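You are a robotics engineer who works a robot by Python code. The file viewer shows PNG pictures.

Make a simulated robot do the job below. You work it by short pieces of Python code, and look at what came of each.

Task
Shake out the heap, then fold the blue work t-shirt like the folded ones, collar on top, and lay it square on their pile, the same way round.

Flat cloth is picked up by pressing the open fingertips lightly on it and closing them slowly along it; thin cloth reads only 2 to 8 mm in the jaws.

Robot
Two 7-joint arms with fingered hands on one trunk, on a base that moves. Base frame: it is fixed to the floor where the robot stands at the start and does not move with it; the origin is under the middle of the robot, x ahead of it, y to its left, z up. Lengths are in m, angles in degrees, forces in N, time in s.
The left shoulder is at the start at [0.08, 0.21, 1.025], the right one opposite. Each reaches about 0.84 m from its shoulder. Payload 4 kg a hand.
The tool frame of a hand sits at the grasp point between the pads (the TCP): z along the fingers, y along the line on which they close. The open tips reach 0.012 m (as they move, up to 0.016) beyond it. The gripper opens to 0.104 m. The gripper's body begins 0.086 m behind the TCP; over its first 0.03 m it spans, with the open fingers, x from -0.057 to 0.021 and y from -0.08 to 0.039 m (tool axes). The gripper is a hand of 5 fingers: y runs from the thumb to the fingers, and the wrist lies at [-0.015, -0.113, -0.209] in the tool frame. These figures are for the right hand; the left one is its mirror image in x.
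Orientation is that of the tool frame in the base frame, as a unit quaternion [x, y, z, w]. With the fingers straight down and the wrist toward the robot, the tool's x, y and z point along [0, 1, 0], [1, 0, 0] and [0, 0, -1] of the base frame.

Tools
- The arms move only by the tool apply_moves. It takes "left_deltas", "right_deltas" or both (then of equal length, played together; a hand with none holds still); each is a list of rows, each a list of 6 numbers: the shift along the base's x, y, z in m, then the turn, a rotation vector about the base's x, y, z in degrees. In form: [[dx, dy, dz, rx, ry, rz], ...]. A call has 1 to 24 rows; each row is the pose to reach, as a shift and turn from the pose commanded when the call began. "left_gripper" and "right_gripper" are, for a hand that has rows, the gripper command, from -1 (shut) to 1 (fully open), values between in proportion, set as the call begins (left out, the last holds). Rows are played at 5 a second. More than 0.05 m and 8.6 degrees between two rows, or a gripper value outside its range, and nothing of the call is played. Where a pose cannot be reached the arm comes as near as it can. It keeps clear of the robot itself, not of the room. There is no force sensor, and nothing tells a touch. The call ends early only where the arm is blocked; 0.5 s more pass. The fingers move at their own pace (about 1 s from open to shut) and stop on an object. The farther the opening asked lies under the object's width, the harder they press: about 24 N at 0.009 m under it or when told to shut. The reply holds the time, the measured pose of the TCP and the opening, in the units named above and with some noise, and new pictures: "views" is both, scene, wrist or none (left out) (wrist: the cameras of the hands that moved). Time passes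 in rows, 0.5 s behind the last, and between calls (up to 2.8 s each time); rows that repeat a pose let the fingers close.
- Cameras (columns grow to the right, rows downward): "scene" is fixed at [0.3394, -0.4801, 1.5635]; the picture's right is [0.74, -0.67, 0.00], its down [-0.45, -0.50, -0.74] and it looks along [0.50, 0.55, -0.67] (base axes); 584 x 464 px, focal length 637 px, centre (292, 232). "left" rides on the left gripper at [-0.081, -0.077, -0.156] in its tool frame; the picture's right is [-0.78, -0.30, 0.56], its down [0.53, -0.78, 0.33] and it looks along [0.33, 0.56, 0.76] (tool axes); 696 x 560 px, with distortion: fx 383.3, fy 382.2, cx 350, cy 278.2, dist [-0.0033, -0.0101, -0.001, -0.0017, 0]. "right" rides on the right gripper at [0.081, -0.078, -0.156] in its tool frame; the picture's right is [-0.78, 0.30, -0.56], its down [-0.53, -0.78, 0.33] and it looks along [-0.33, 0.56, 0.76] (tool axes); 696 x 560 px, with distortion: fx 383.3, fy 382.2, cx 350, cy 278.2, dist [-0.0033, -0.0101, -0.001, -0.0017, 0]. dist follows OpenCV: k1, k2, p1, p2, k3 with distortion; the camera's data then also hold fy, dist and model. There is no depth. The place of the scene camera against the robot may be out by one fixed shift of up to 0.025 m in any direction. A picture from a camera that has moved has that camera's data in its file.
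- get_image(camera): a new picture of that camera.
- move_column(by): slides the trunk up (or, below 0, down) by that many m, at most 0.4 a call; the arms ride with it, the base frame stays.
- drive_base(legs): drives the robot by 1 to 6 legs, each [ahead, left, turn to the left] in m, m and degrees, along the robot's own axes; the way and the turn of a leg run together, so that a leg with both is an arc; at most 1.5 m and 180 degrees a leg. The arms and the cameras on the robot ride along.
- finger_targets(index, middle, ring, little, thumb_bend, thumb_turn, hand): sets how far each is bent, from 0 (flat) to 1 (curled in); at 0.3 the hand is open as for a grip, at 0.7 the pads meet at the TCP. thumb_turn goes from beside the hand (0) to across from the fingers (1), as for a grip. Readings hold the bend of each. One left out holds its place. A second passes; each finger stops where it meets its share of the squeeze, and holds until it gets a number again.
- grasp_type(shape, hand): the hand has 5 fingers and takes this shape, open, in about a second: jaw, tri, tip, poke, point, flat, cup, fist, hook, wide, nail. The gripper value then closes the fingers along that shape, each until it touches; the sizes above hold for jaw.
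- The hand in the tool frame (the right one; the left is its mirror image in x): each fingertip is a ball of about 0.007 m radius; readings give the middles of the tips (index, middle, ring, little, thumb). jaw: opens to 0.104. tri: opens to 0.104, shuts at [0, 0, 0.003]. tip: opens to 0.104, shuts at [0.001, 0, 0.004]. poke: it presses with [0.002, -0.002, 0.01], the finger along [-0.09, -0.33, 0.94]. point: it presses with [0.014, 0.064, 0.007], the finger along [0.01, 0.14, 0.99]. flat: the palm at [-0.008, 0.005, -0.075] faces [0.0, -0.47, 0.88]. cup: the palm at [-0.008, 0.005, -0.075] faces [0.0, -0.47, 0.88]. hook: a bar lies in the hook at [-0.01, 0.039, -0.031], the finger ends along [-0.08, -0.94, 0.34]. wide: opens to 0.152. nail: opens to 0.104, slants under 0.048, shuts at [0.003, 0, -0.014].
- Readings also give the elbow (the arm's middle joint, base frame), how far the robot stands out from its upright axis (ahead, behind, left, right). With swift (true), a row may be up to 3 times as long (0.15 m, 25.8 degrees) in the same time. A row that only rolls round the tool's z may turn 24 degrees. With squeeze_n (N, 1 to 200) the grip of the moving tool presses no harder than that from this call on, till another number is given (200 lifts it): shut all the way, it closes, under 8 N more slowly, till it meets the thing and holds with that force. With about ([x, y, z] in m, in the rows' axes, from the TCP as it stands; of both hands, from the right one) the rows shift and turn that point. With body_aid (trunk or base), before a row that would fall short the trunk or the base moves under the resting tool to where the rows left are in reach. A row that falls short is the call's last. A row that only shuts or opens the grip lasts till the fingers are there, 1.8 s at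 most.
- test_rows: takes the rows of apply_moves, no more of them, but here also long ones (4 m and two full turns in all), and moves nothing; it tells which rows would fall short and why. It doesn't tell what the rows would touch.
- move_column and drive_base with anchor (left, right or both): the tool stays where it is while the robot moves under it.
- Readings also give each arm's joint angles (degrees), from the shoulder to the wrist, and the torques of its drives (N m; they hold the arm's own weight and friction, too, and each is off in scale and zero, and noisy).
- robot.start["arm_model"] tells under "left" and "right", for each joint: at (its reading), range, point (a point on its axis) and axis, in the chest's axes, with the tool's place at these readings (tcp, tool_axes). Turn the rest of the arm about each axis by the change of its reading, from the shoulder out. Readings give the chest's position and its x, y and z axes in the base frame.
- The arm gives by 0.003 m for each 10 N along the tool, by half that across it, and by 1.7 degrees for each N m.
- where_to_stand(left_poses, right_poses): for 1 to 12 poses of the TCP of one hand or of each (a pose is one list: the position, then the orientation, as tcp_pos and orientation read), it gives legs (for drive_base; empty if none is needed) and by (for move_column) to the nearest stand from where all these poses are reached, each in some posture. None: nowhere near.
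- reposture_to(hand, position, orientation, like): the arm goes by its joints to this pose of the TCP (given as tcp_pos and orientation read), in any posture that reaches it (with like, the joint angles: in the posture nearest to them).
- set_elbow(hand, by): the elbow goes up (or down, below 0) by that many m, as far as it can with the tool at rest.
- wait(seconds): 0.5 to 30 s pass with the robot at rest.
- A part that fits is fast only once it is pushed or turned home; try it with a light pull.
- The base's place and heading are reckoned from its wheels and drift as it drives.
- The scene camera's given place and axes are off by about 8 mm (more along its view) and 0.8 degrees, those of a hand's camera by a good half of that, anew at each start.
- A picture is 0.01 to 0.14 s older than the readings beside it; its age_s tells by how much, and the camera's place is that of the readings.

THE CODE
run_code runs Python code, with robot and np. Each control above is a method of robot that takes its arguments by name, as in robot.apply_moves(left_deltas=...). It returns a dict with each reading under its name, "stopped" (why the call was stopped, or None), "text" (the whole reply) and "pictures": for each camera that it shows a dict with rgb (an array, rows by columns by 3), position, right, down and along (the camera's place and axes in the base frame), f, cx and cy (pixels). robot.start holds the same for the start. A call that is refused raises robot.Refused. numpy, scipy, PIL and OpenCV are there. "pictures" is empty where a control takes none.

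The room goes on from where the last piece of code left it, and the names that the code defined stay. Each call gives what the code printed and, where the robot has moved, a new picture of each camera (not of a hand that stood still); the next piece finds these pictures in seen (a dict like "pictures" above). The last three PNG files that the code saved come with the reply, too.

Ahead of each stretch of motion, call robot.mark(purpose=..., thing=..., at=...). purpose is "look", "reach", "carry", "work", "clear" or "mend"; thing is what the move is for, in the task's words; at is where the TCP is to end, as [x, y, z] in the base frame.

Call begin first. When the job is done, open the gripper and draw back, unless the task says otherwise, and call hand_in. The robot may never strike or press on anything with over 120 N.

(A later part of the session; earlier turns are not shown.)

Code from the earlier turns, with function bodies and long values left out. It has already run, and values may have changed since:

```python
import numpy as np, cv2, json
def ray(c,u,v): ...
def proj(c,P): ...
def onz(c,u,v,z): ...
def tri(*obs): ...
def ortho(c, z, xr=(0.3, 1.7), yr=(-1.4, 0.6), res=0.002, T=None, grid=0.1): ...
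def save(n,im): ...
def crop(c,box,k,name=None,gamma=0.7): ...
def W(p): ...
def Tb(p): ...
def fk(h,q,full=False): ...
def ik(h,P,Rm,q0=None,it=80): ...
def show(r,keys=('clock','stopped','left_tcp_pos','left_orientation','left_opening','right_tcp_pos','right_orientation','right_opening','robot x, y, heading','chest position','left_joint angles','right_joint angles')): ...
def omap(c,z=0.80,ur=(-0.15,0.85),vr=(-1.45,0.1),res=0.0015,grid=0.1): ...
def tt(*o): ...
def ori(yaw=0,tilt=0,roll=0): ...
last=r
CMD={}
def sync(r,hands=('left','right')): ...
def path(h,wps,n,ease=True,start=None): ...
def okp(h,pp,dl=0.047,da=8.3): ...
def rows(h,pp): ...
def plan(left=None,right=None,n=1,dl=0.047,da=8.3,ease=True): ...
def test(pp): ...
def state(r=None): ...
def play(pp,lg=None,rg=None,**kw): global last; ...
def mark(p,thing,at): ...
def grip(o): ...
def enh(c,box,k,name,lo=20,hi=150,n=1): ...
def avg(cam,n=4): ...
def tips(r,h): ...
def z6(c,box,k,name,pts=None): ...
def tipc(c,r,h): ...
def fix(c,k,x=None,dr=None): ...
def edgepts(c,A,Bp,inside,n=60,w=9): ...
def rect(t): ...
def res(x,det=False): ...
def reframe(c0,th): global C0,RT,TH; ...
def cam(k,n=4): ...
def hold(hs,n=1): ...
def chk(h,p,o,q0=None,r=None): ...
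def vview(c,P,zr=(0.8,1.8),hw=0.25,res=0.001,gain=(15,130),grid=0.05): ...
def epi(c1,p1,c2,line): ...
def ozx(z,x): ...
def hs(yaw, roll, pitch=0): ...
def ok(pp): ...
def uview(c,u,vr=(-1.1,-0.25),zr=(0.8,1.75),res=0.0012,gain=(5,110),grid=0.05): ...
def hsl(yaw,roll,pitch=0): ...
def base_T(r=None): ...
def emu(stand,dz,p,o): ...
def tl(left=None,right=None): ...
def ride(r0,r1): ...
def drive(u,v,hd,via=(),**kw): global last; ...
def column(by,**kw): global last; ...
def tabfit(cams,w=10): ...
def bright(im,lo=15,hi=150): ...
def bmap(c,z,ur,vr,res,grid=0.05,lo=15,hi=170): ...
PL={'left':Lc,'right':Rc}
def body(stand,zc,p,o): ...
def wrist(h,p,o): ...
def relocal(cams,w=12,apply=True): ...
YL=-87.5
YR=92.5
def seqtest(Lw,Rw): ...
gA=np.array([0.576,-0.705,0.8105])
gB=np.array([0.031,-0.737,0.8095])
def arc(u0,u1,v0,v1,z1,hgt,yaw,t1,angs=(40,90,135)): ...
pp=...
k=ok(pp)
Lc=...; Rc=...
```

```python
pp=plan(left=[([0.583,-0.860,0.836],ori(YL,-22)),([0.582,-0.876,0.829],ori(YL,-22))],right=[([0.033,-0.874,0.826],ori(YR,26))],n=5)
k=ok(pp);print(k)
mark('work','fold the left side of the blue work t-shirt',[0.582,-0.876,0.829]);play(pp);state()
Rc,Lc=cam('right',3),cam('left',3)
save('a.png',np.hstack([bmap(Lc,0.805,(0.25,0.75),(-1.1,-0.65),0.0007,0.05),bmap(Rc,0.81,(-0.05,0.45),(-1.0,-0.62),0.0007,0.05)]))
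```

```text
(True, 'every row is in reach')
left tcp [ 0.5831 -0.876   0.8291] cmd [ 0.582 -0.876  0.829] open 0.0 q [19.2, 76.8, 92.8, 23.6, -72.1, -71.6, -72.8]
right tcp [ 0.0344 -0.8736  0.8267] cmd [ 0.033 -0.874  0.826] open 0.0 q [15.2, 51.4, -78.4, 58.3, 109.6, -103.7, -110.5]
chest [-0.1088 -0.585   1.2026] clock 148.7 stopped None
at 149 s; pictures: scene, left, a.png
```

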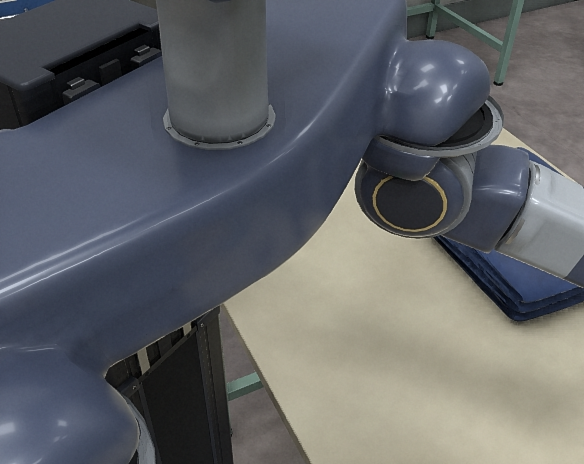

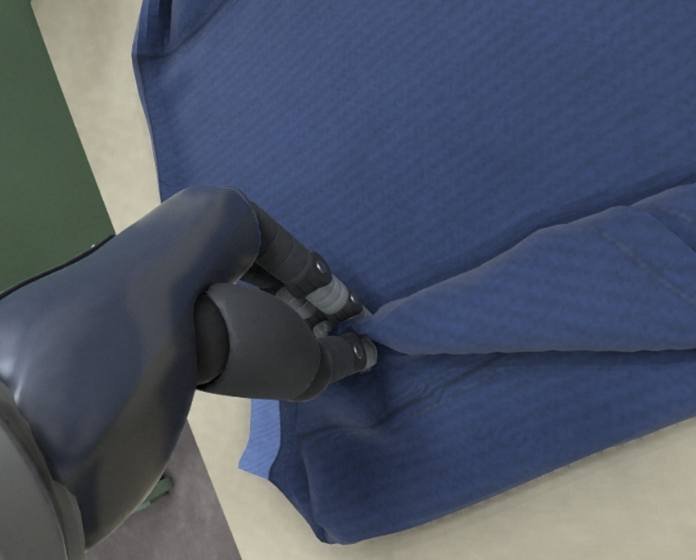

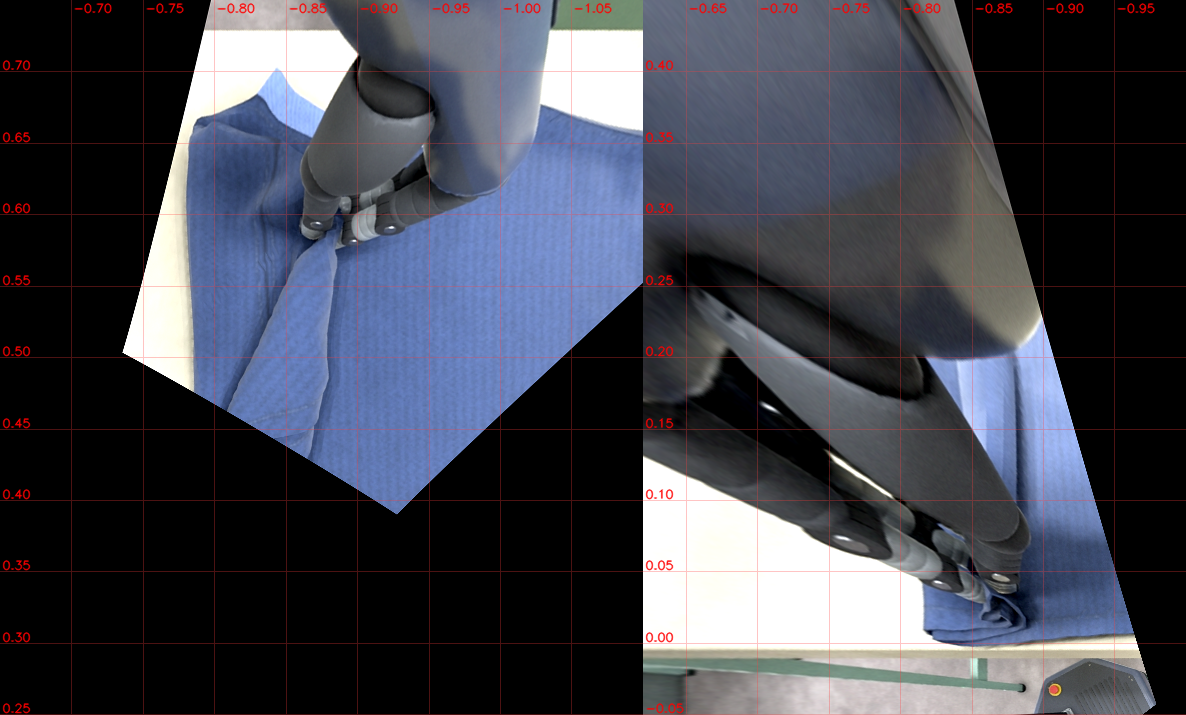

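```python
mark('clear','left side of the blue work t-shirt',[0.48,-0.86,1.02])
pl_,ol_=CMD['left'];pr_,or_=CMD['right']
pp={'left':[(pl_+[0,0,0.002*i],ol_) for i in range(1,5)],'right':[(pr_+[0,0,0.002*i],or_) for i in range(1,5)]}
play(pp,lg=grip(0.036),rg=grip(0.036));print(last['left_opening'],last['right_opening'])
pp=plan(left=[([0.582,-0.878,0.89],ori(YL,-15)),([0.50,-0.87,1.03],ori(YL,0))],right=[([0.033,-0.876,0.885],ori(YR,20)),([0.05,-0.92,1.0],ori(75,0))],n=9)
k=ok(pp);print(k)
if k[0] and min(last['left_opening'],last['right_opening'])>0.02:
    play(pp);state()
    Rc,Lc=cam('right',4),cam('left',4)
    save('a.png',np.hstack([bmap(Lc,0.806,(-0.05,0.75),(-1.25,-0.7),0.0008,0.05),bmap(Rc,0.806,(-0.05,0.75),(-1.1,-0.7),0.0008,0.05)]))
```

```text
0.0364 0.0367
(True, 'every row is in reach')
left tcp [ 0.501  -0.8692  1.0305] cmd [ 0.5  -0.87  1.03] open 0.0367 q [-2.5, 101.2, 95.9, 77.0, -65.6, -92.6, -99.0]
right tcp [ 0.0513 -0.9203  1.    ] cmd [ 0.05 -0.92  1.  ] open 0.0364 q [21.7, 74.0, -70.6, 87.1, 108.4, -97.0, -69.5]
chest [-0.109  -0.5852  1.2022] clock 152.2 stopped None
at 152 s; pictures: scene, right, left, a.png
```

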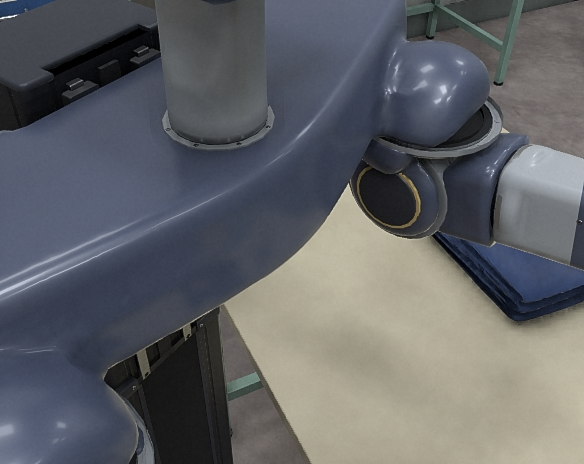

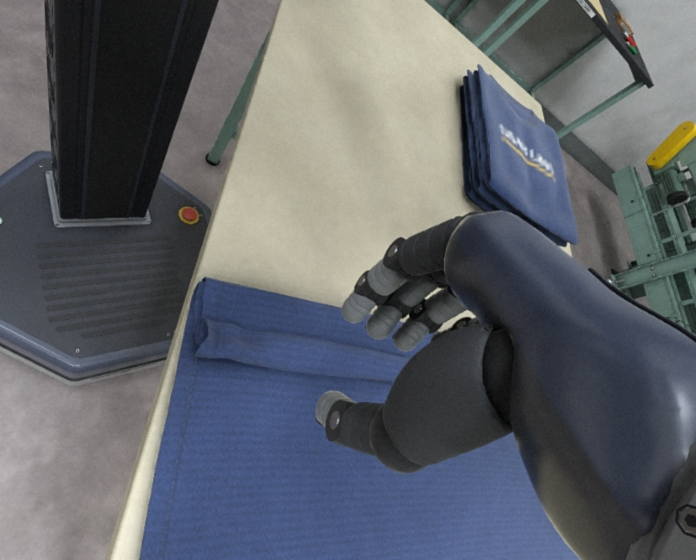

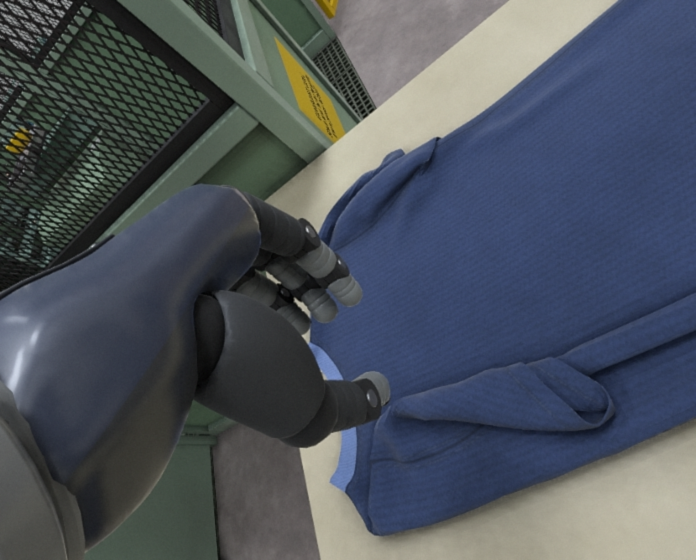

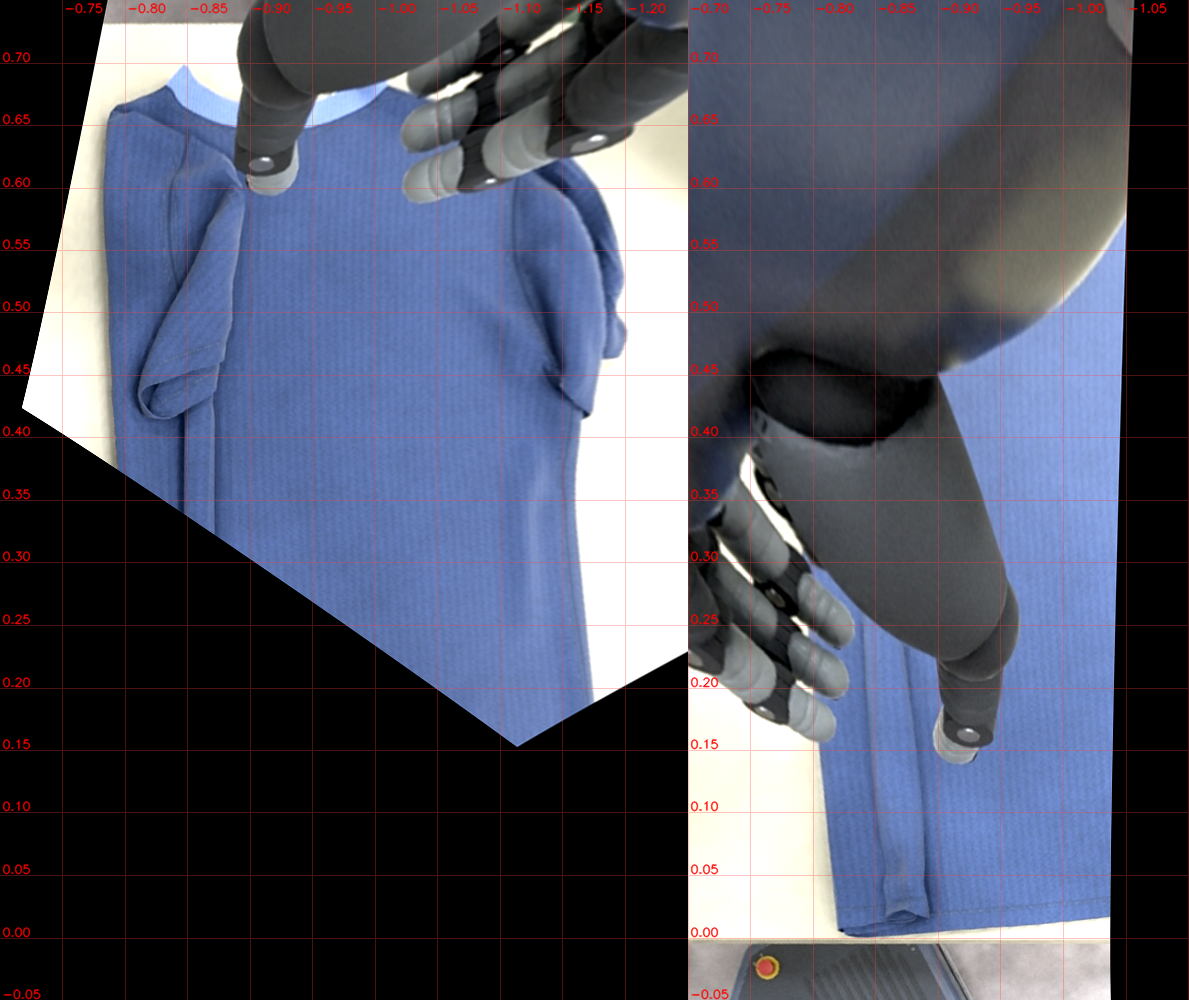

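```python
PL3={'left':Lc,'right':Rc}
enh(Lc,(340,320,696,545),4,'a.png',lo=15,hi=140);enh(Rc,(170,260,350,400),6,'b.png',lo=15,hi=140);enh(Lc,(305,120,465,270),6,'c.png',lo=15,hi=140)
print('right sleeve corner',tt((Lc,402,150),(PL['right'],319,326)),tt((Lc,437,138),(PL['right'],286,350)))
```

```text
right sleeve corner (array([ 0.4671, -1.1703,  0.8296]), [0.0067, 0.0067]) (array([ 0.4226, -1.1471,  0.8309]), [0.0043, 0.0043])
at 152 s; pictures: a.png, b.png, c.png
```

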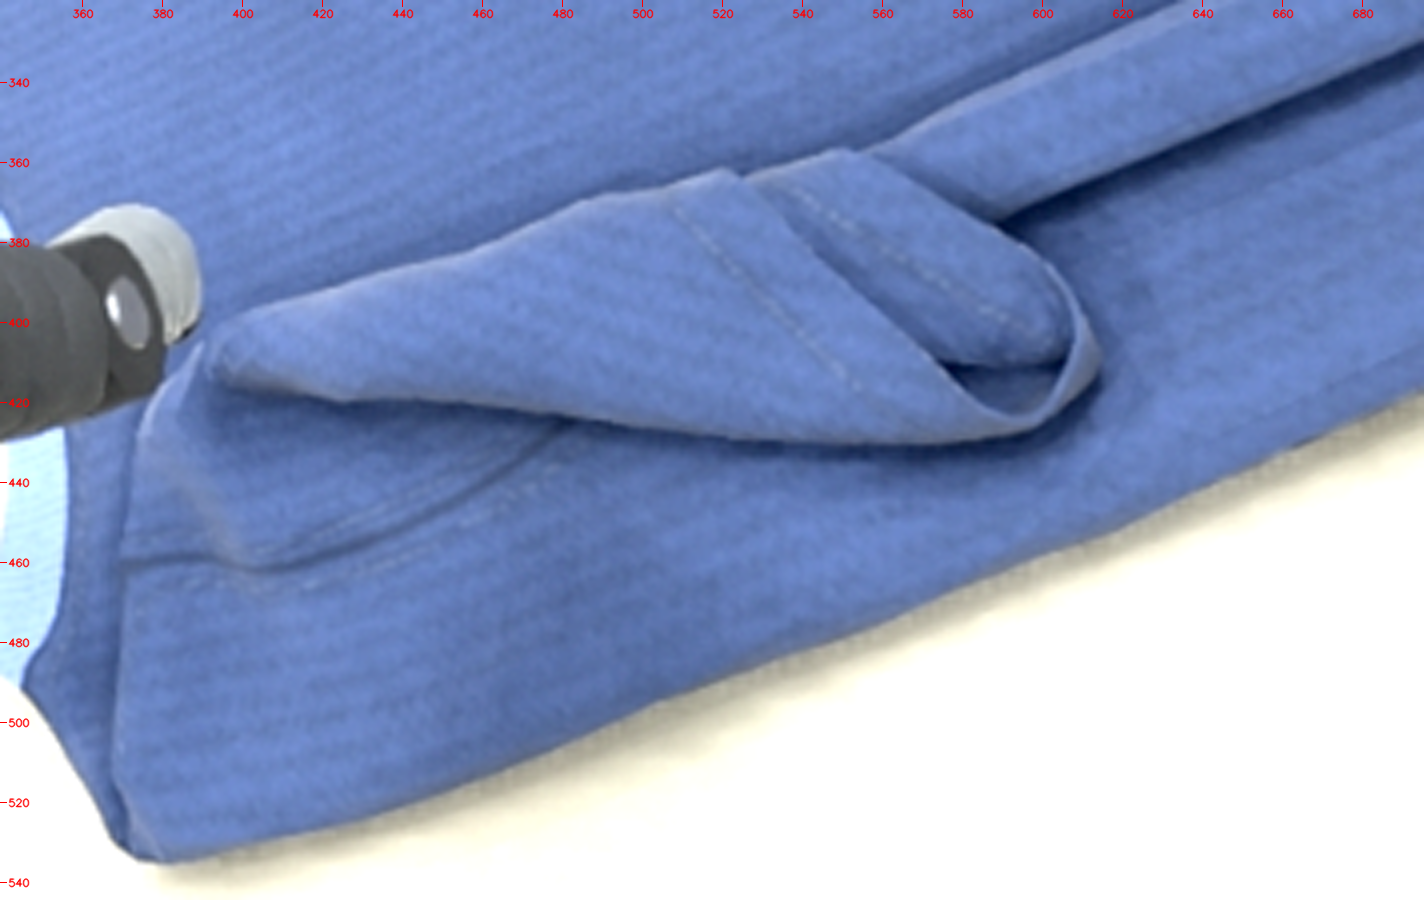

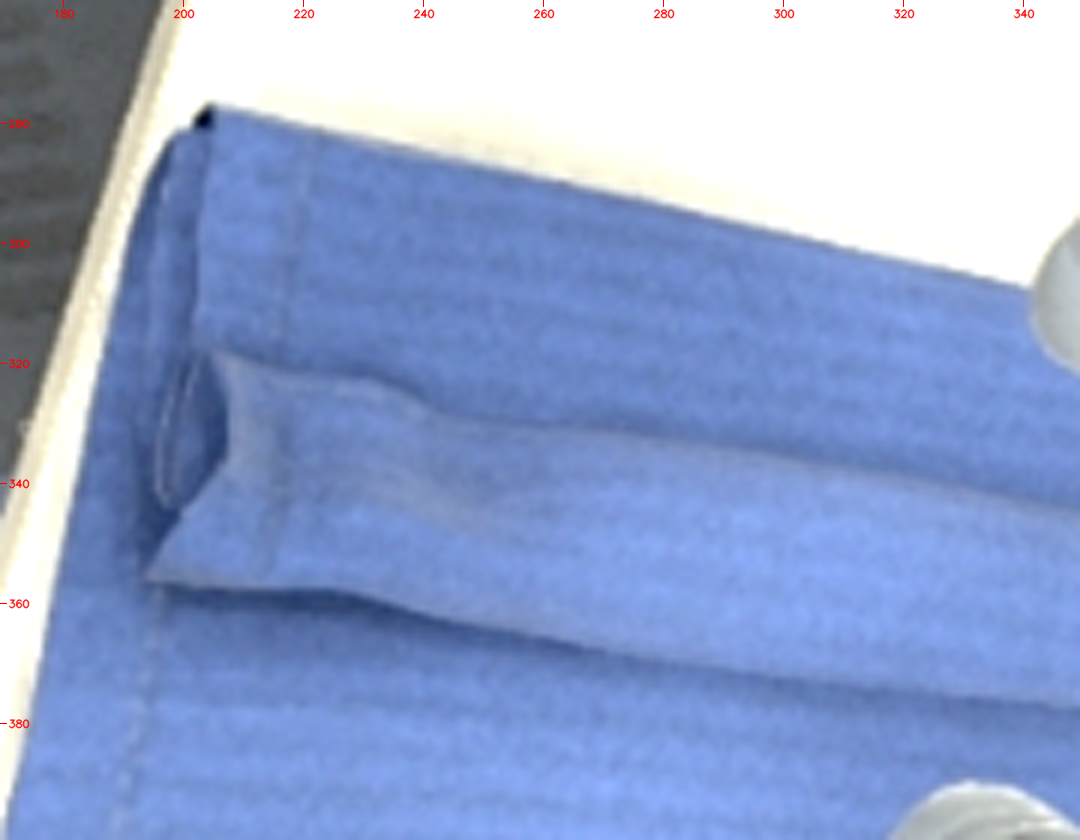

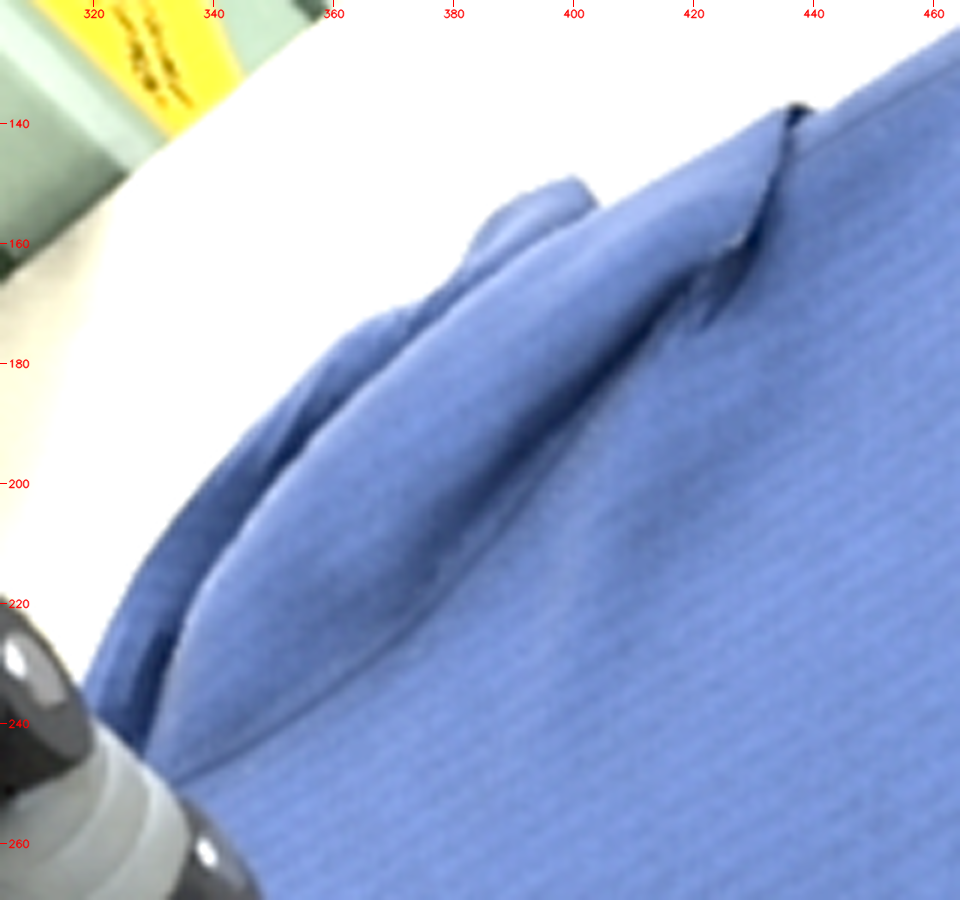

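```python
gA=np.array([0.468,-0.846,0.8205]);gB=np.array([0.034,-0.866,0.8165])
pp=plan(left=[(gA+[0,0,0.045],ori(YL,0))],right=[(gB+[0,0,0.04],ori(YR,0))],n=7)
k=ok(pp);print(k)
if k[0]:
    mark('mend','left sleeve of the blue work t-shirt',gA);play(pp,lg=grip(0.028),rg=grip(0.022));state()
    Rc,Lc=cam('right',4),cam('left',4)
    save('a.png',np.hstack([bmap(Lc,0.822,(0.36,0.62),(-0.96,-0.76),0.0004,0.02),bmap(Rc,0.814,(-0.04,0.22),(-0.96,-0.76),0.0004,0.02)]))
    print('lobe',tt((Lc,0,0),(PL3['left'],597,425)) if False else '')
```

```text
(True, 'every row is in reach')
left tcp [ 0.4685 -0.8448  0.8654] cmd [ 0.468  -0.846   0.8655] open 0.0276 q [-3.8, 84.3, 109.8, 82.9, -50.8, -82.9, -114.6]
right tcp [ 0.035  -0.8657  0.8559] cmd [ 0.034  -0.866   0.8565] open 0.0219 q [19.9, 59.2, -86.0, 86.6, 95.8, -91.1, -88.8]
chest [-0.1093 -0.5848  1.2023] clock 154.1 stopped None
lobe
at 154 s; pictures: scene, right, left, a.png
```

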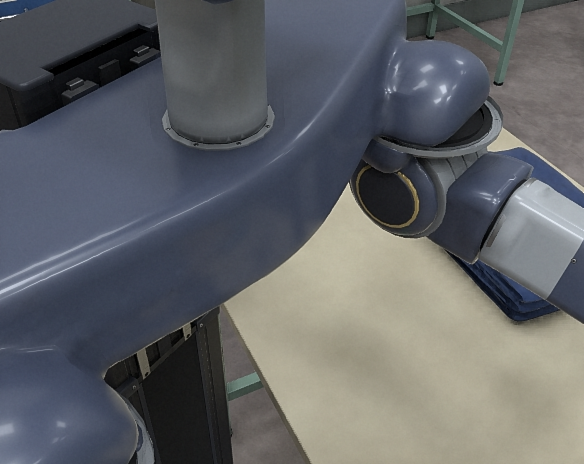

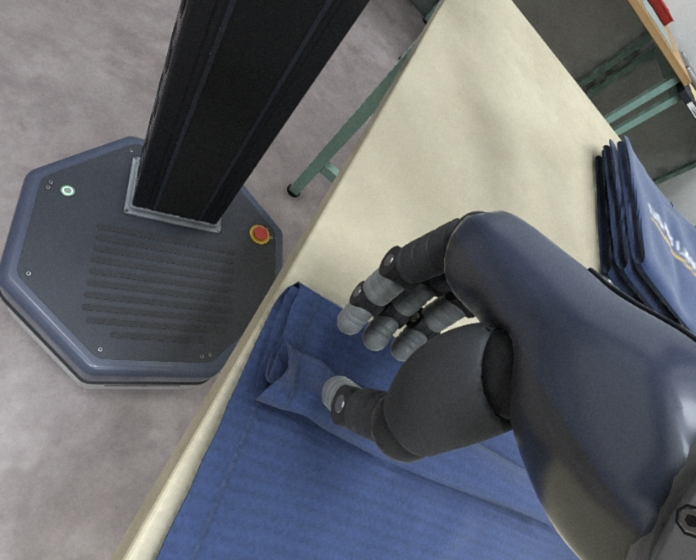

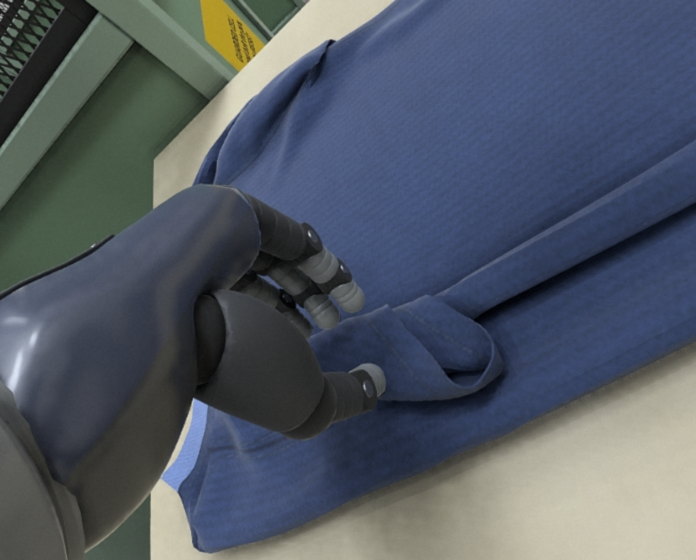

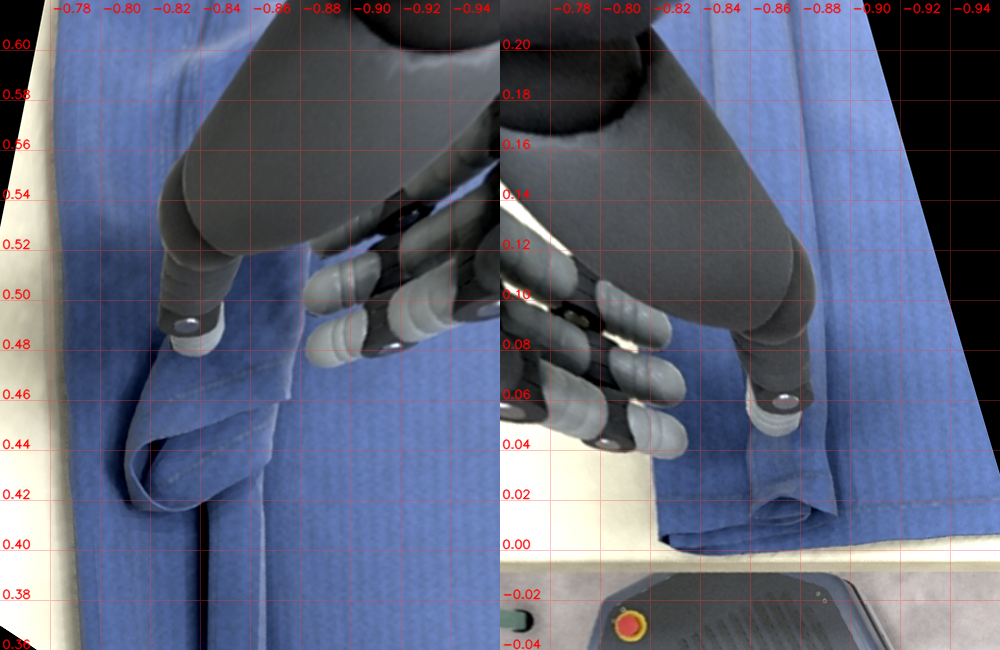

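```python
gA=np.array([0.471,-0.847,0.8205]);gB=np.array([0.031,-0.869,0.8165])
pp=plan(left=[(gA,ori(YL,0))],right=[(gB,ori(YR,0))],n=4)
play(pp);state()
play(hold(['left','right'],9),lg=-1,rg=-1);state();print(last['left_fingertips'],last['right_fingertips'])
Rc,Lc=cam('right',3),cam('left',3)
save('b.png',np.hstack([z6(Lc,(300,250,520,430),4,None),z6(Rc,(240,280,420,460),4,None)]))
```

```text
left tcp [ 0.4723 -0.8462  0.8208] cmd [ 0.471  -0.847   0.8205] open 0.0279 q [-1.6, 79.4, 113.2, 77.6, -47.4, -78.7, -116.3]
right tcp [ 0.0316 -0.8684  0.8171] cmd [ 0.031  -0.869   0.8165] open 0.0207 q [20.7, 55.5, -88.7, 83.0, 92.4, -88.8, -93.4]
chest [-0.1098 -0.5846  1.2018] clock 156.1 stopped None
left tcp [ 0.4724 -0.8461  0.8212] cmd [ 0.471  -0.847   0.8205] open 0.0 q [-1.7, 79.5, 113.1, 77.6, -47.5, -78.7, -116.3]
right tcp [ 0.0316 -0.8685  0.8175] cmd [ 0.031  -0.869   0.8165] open 0.0 q [20.7, 55.5, -88.7, 83.0, 92.4, -88.8, -93.4]
chest [-0.1097 -0.5845  1.2018] clock 158.2 stopped None
[[-0.0063, 0.0029, 0.0036], [0.0111, 0.0004, 0.0036], [0.0277, -0.0013, 0.0], [0.0431, 0.0014, -0.012], [0.0004, -0.0099, 0.0032]] [[0.0047, 0.0049, 0.0042], [-0.0114, 0.0031, 0.0045], [-0.0272, -0.001, -0.0005], [-0.0425, 0.0018, -0.0122], [-0.0006, -0.0071, 0.0027]]
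at 158 s; pictures: scene, right, left, b.png
```

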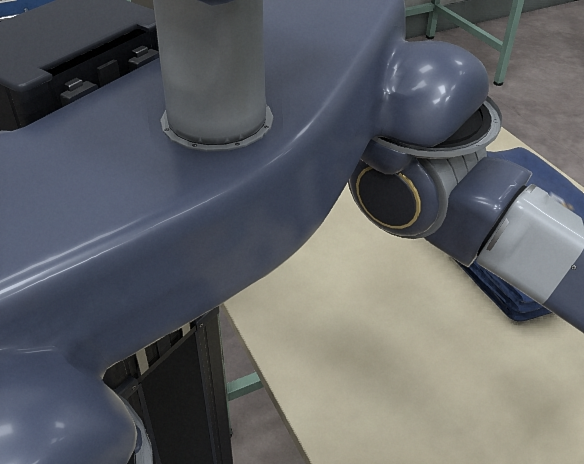

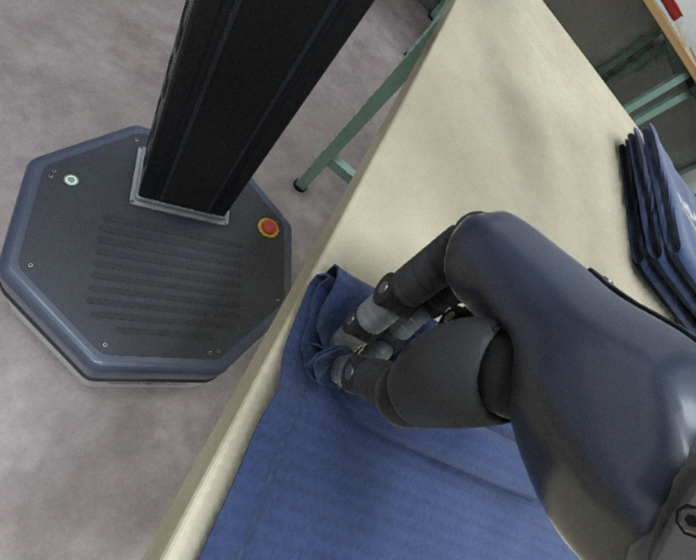

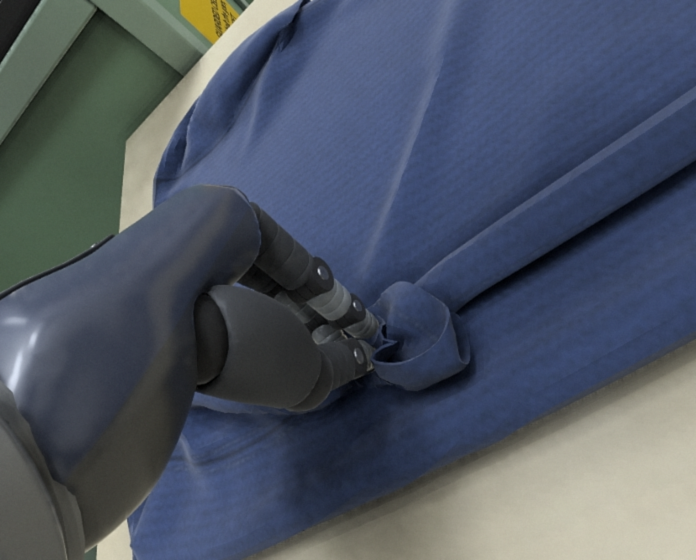

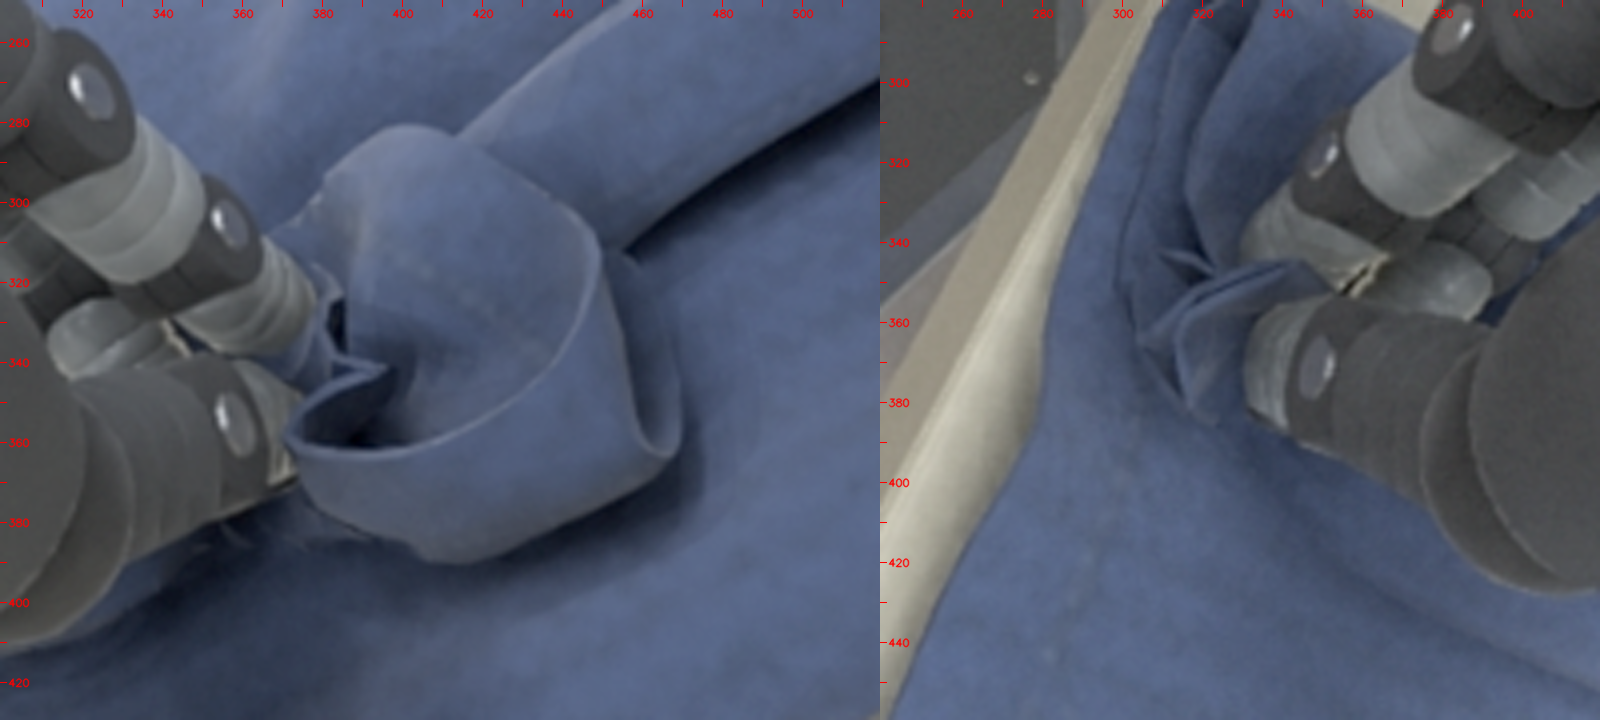

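```python
pp=plan(left=[([0.472,-0.862,0.858],ori(YL,-4),0.3),([0.474,-0.905,0.868],ori(YL,-10),0.65),([0.476,-0.948,0.835],ori(YL,-18),1)],
        right=[([0.030,-0.874,0.838],ori(YR,8),0.3),([0.029,-0.89,0.842],ori(YR,18),0.65),([0.029,-0.906,0.826],ori(YR,26),1)],n=8)
k=ok(pp);print(k)
if k[0]:
    mark('mend','left sleeve of the blue work t-shirt',[0.476,-0.948,0.835]);play(pp);state()
    Rc,Lc=cam('right',3),cam('left',3)
    save('a.png',np.hstack([bmap(Lc,0.81,(0.2,0.72),(-1.1,-0.74),0.0007,0.05),bmap(Rc,0.81,(-0.05,0.47),(-1.0,-0.74),0.0007,0.05)]))
```

```text
(True, 'every row is in reach')
left tcp [ 0.4769 -0.9475  0.834 ] cmd [ 0.476 -0.948  0.835] open 0.0 q [-5.6, 79.3, 101.6, 50.0, -69.8, -68.6, -77.0]
right tcp [ 0.0298 -0.9056  0.8274] cmd [ 0.029 -0.906  0.826] open 0.0 q [14.4, 54.8, -79.3, 51.8, 112.0, -106.3, -115.2]
chest [-0.1091 -0.5855  1.2025] clock 160.7 stopped None
at 161 s; pictures: scene, right, left, a.png
```

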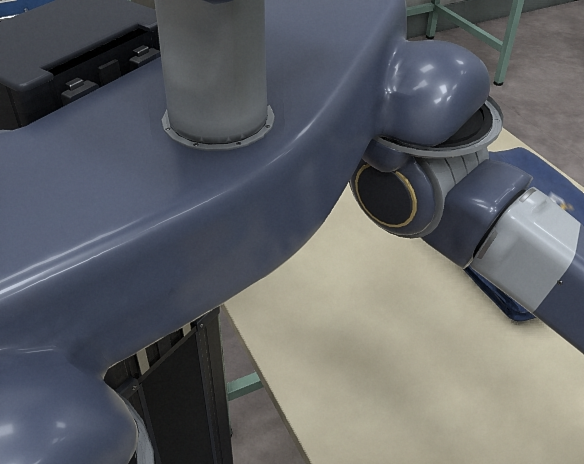

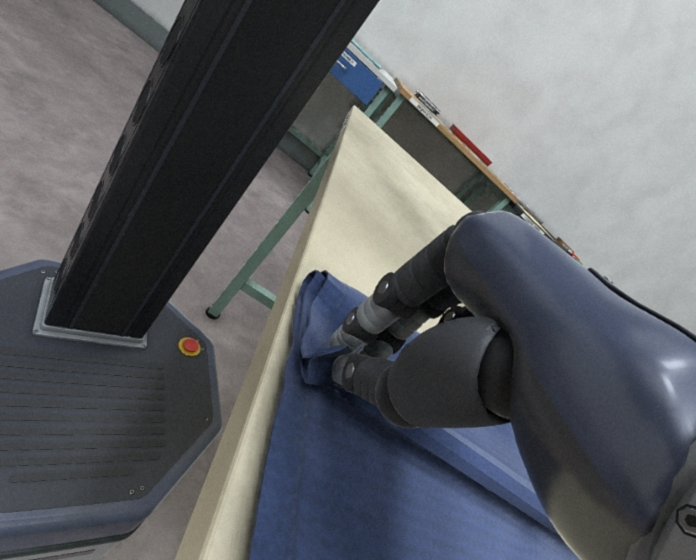

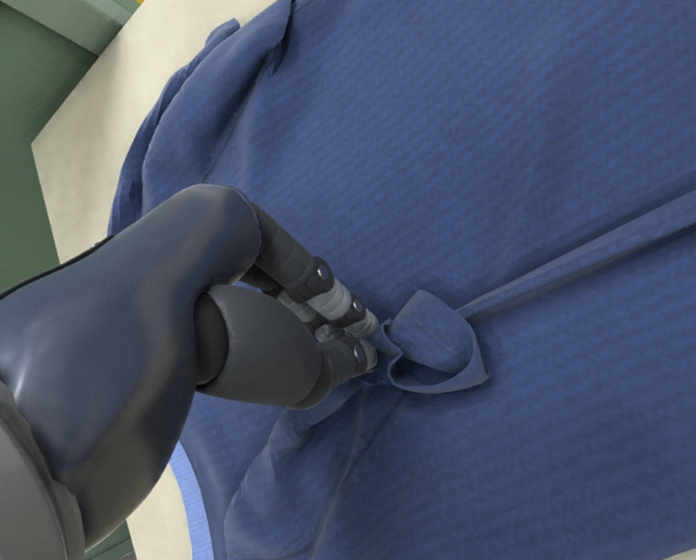

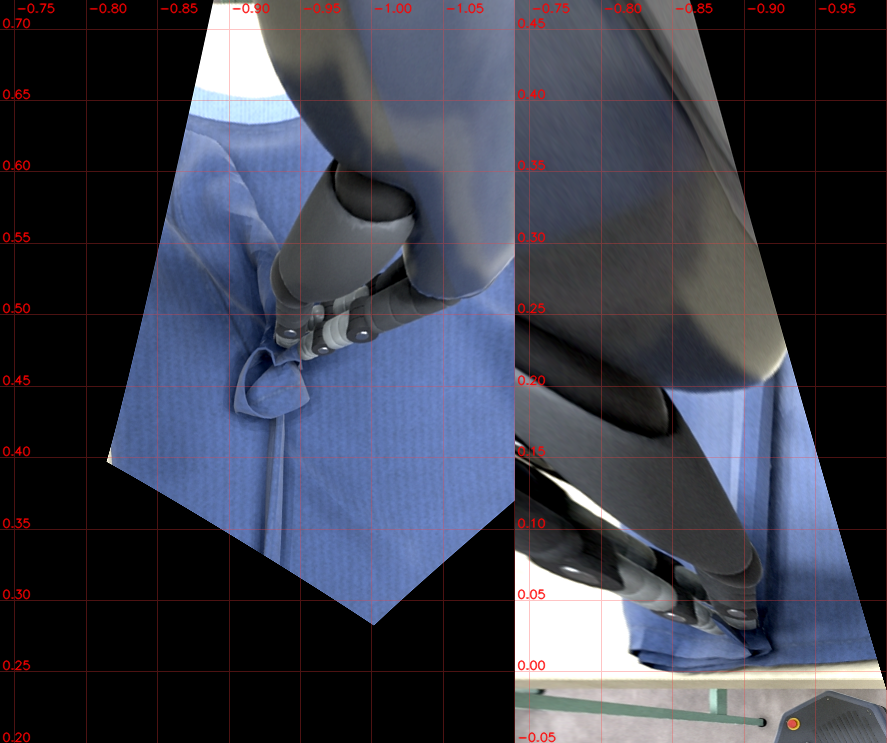

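```python
pp=plan(left=[([0.473,-0.915,0.875],ori(YL,-12),0.4),([0.471,-0.85,0.898],ori(YL,-6),1)],
        right=[([0.029,-0.885,0.85],ori(YR,20),1)],n=6)
k=ok(pp);print(k)
if k[0]:
    mark('mend','left side of the blue work t-shirt',[0.471,-0.85,0.898]);play(pp);state()
    Rc,Lc=cam('right',3),cam('left',3)
    save('a.png',np.hstack([bmap(Lc,0.805,(0.2,0.72),(-1.1,-0.74),0.0007,0.05),bmap(Rc,0.81,(-0.05,0.47),(-1.0,-0.74),0.0007,0.05)]))
```

```text
(True, 'every row is in reach')
left tcp [ 0.4724 -0.8493  0.8977] cmd [ 0.471 -0.85   0.898] open 0.0 q [-6.0, 87.9, 105.0, 81.5, -59.1, -82.6, -107.2]
right tcp [ 0.0298 -0.8847  0.8501] cmd [ 0.029 -0.885  0.85 ] open 0.0 q [18.9, 55.7, -81.5, 66.7, 109.6, -101.1, -105.4]
chest [-0.1094 -0.5849  1.2032] clock 162.5 stopped None
at 163 s; pictures: scene, right, left, a.png
```

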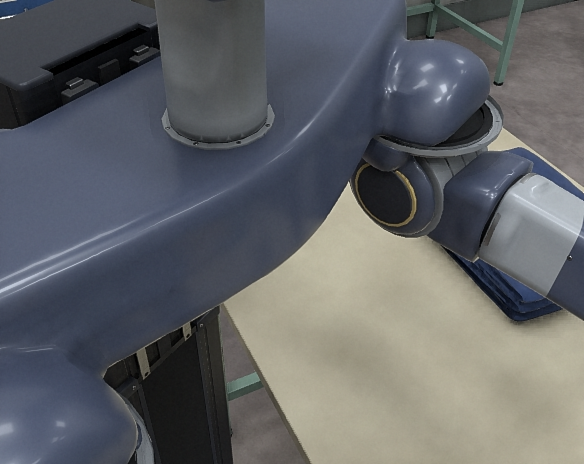

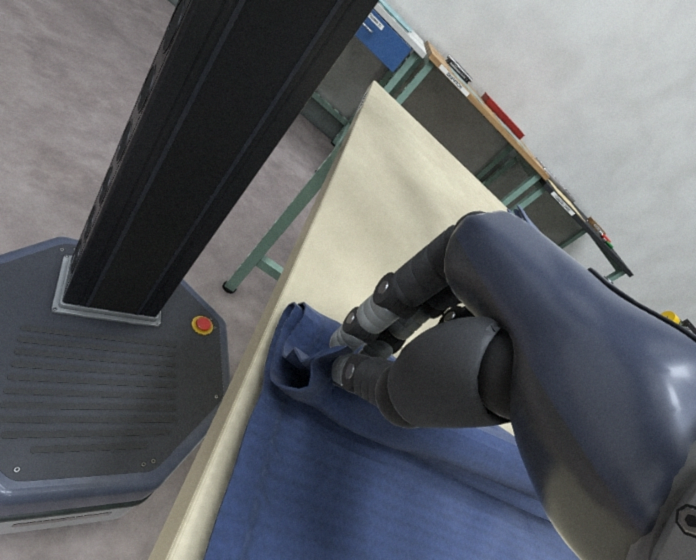

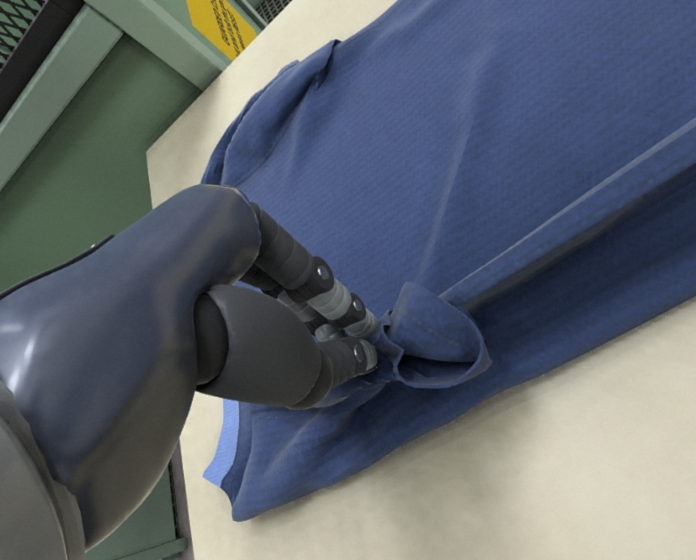

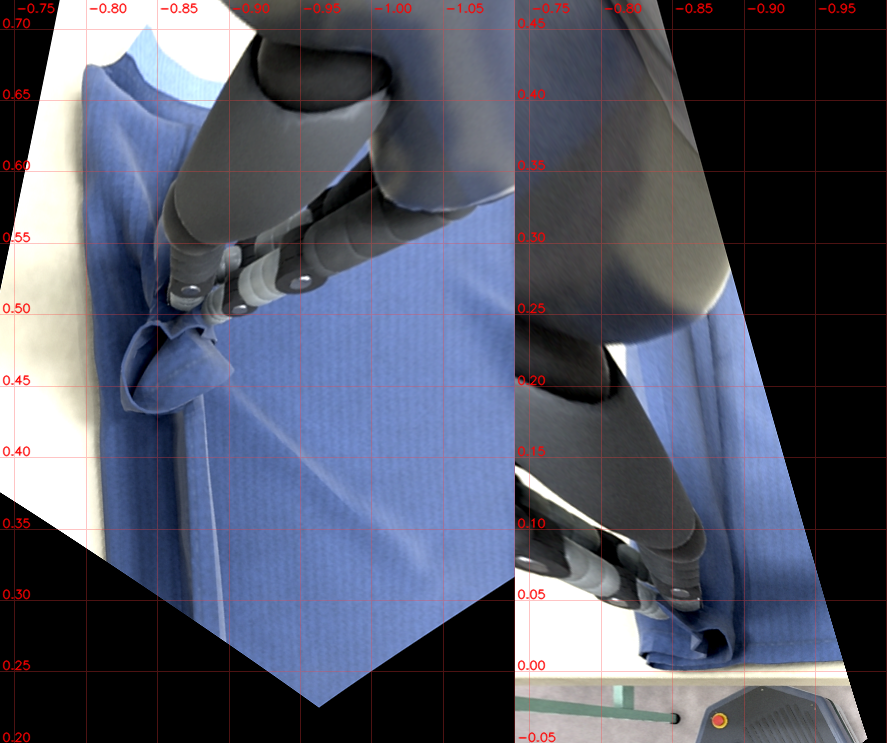

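```python
pp=plan(left=[([0.471,-0.785,0.905],ori(YL,0),0.35),([0.471,-0.84,0.895],ori(YL,-8),0.6),([0.472,-0.885,0.862],ori(YL,-15),0.82),([0.472,-0.898,0.832],ori(YL,-18),1)],
        right=[([0.029,-0.84,0.868],ori(YR,10),0.35),([0.029,-0.872,0.86],ori(YR,18),0.6),([0.029,-0.894,0.84],ori(YR,24),0.82),([0.029,-0.901,0.825],ori(YR,26),1)],n=11,ease=False)
k=ok(pp);print(k)
if k[0]:
    mark('mend','left side of the blue work t-shirt',[0.472,-0.898,0.832]);play(pp);state()
    Rc,Lc=cam('right',3),cam('left',3)
    save('a.png',np.hstack([bmap(Lc,0.805,(0.2,0.72),(-1.1,-0.74),0.0007,0.05),bmap(Rc,0.81,(-0.05,0.47),(-1.0,-0.74),0.0007,0.05)]))
```

```text
(True, 'every row is in reach')
left tcp [ 0.4728 -0.8975  0.8312] cmd [ 0.472 -0.898  0.832] open 0.0 q [-7.5, 79.4, 103.5, 62.0, -66.6, -71.0, -87.6]
right tcp [ 0.0296 -0.901   0.8255] cmd [ 0.029 -0.901  0.825] open 0.0 q [14.9, 54.3, -79.8, 53.0, 111.6, -105.3, -114.8]
chest [-0.1096 -0.5851  1.2034] clock 165.7 stopped None
at 166 s; pictures: scene, right, left, a.png
```

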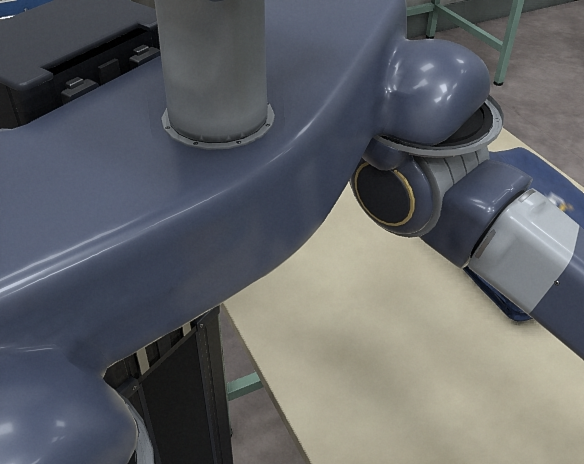

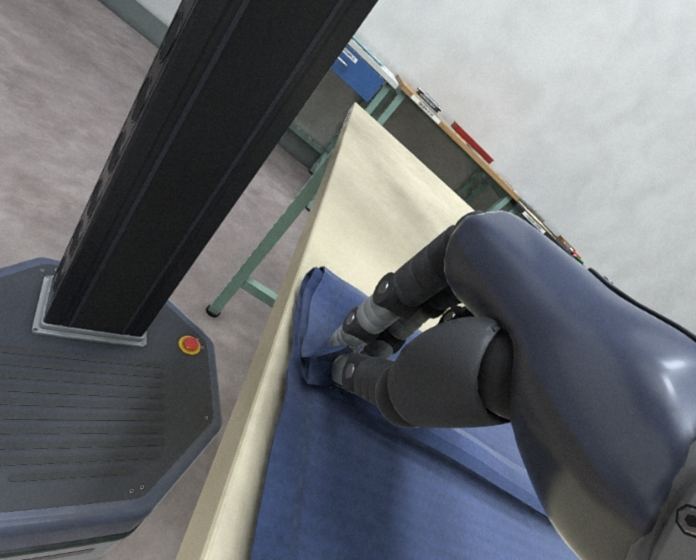

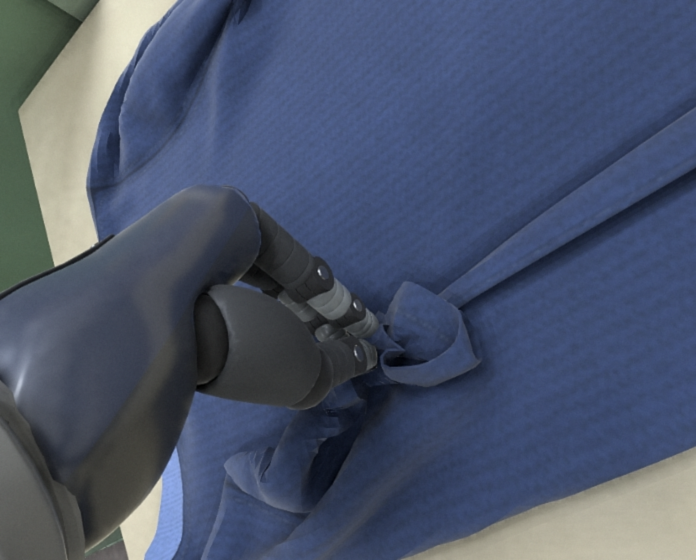

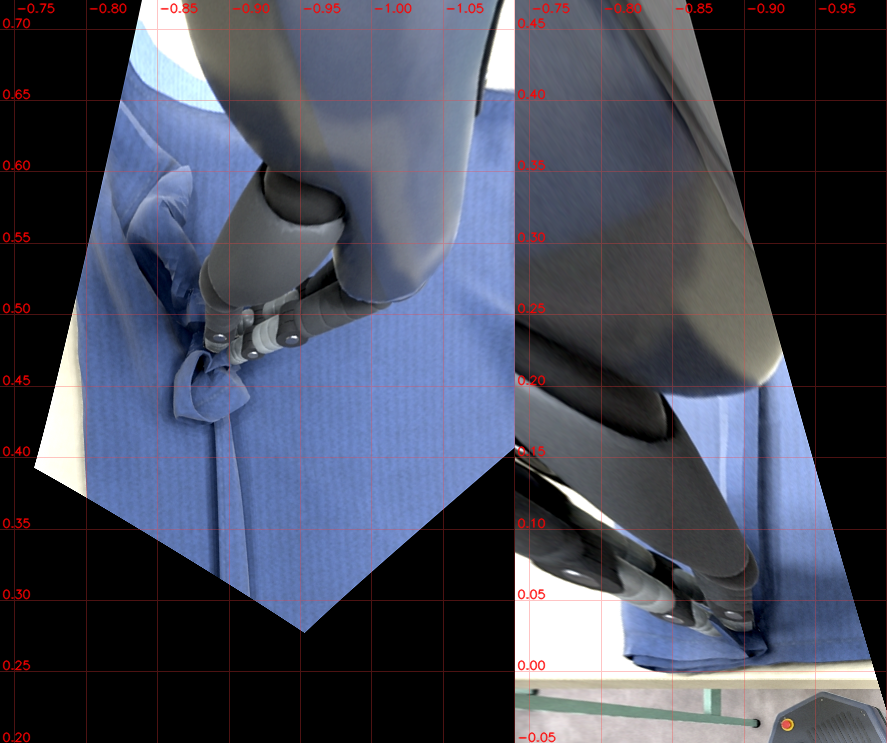

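```python
mark('clear','left side of the blue work t-shirt',[0.50,-0.90,1.0])
pl_,ol_=CMD['left'];pr_,or_=CMD['right']
pp={'left':[(pl_+[0,0,0.002*i],ol_) for i in range(1,5)],'right':[(pr_+[0,0,0.002*i],or_) for i in range(1,5)]}
play(pp,lg=grip(0.036),rg=grip(0.036));print(last['left_opening'],last['right_opening'])
pp=plan(left=[([0.474,-0.90,0.885],ori(YL,-14)),([0.55,-0.91,0.98],ori(YL,-5))],right=[([0.03,-0.903,0.885],ori(YR,20)),([0.05,-0.94,0.97],ori(80,5))],n=8)
k=ok(pp);print(k)
if k[0] and min(last['left_opening'],last['right_opening'])>0.02:
    play(pp);state()
    Rc,Lc=cam('right',4),cam('left',4)
    save('a.png',np.hstack([bmap(Lc,0.806,(-0.05,0.75),(-1.25,-0.7),0.0008,0.05),bmap(Rc,0.806,(-0.05,0.75),(-1.1,-0.7),0.0008,0.05)]))
    enh(Lc,(340,300,696,560),4,'b.png',lo=15,hi=140)
```

```text
0.036 0.0362
(True, 'every row is in reach')
left tcp [ 0.5521 -0.9093  0.9794] cmd [ 0.55 -0.91  0.98] open 0.0362 q [6.2, 94.4, 99.5, 53.8, -66.9, -82.8, -88.1]
right tcp [ 0.0508 -0.9398  0.9709] cmd [ 0.05 -0.94  0.97] open 0.0362 q [22.0, 71.7, -73.7, 78.5, 111.1, -98.7, -82.7]
chest [-0.1089 -0.5852  1.2031] clock 168.9 stopped None
at 169 s; pictures: scene, right, left, a.png, b.png
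```

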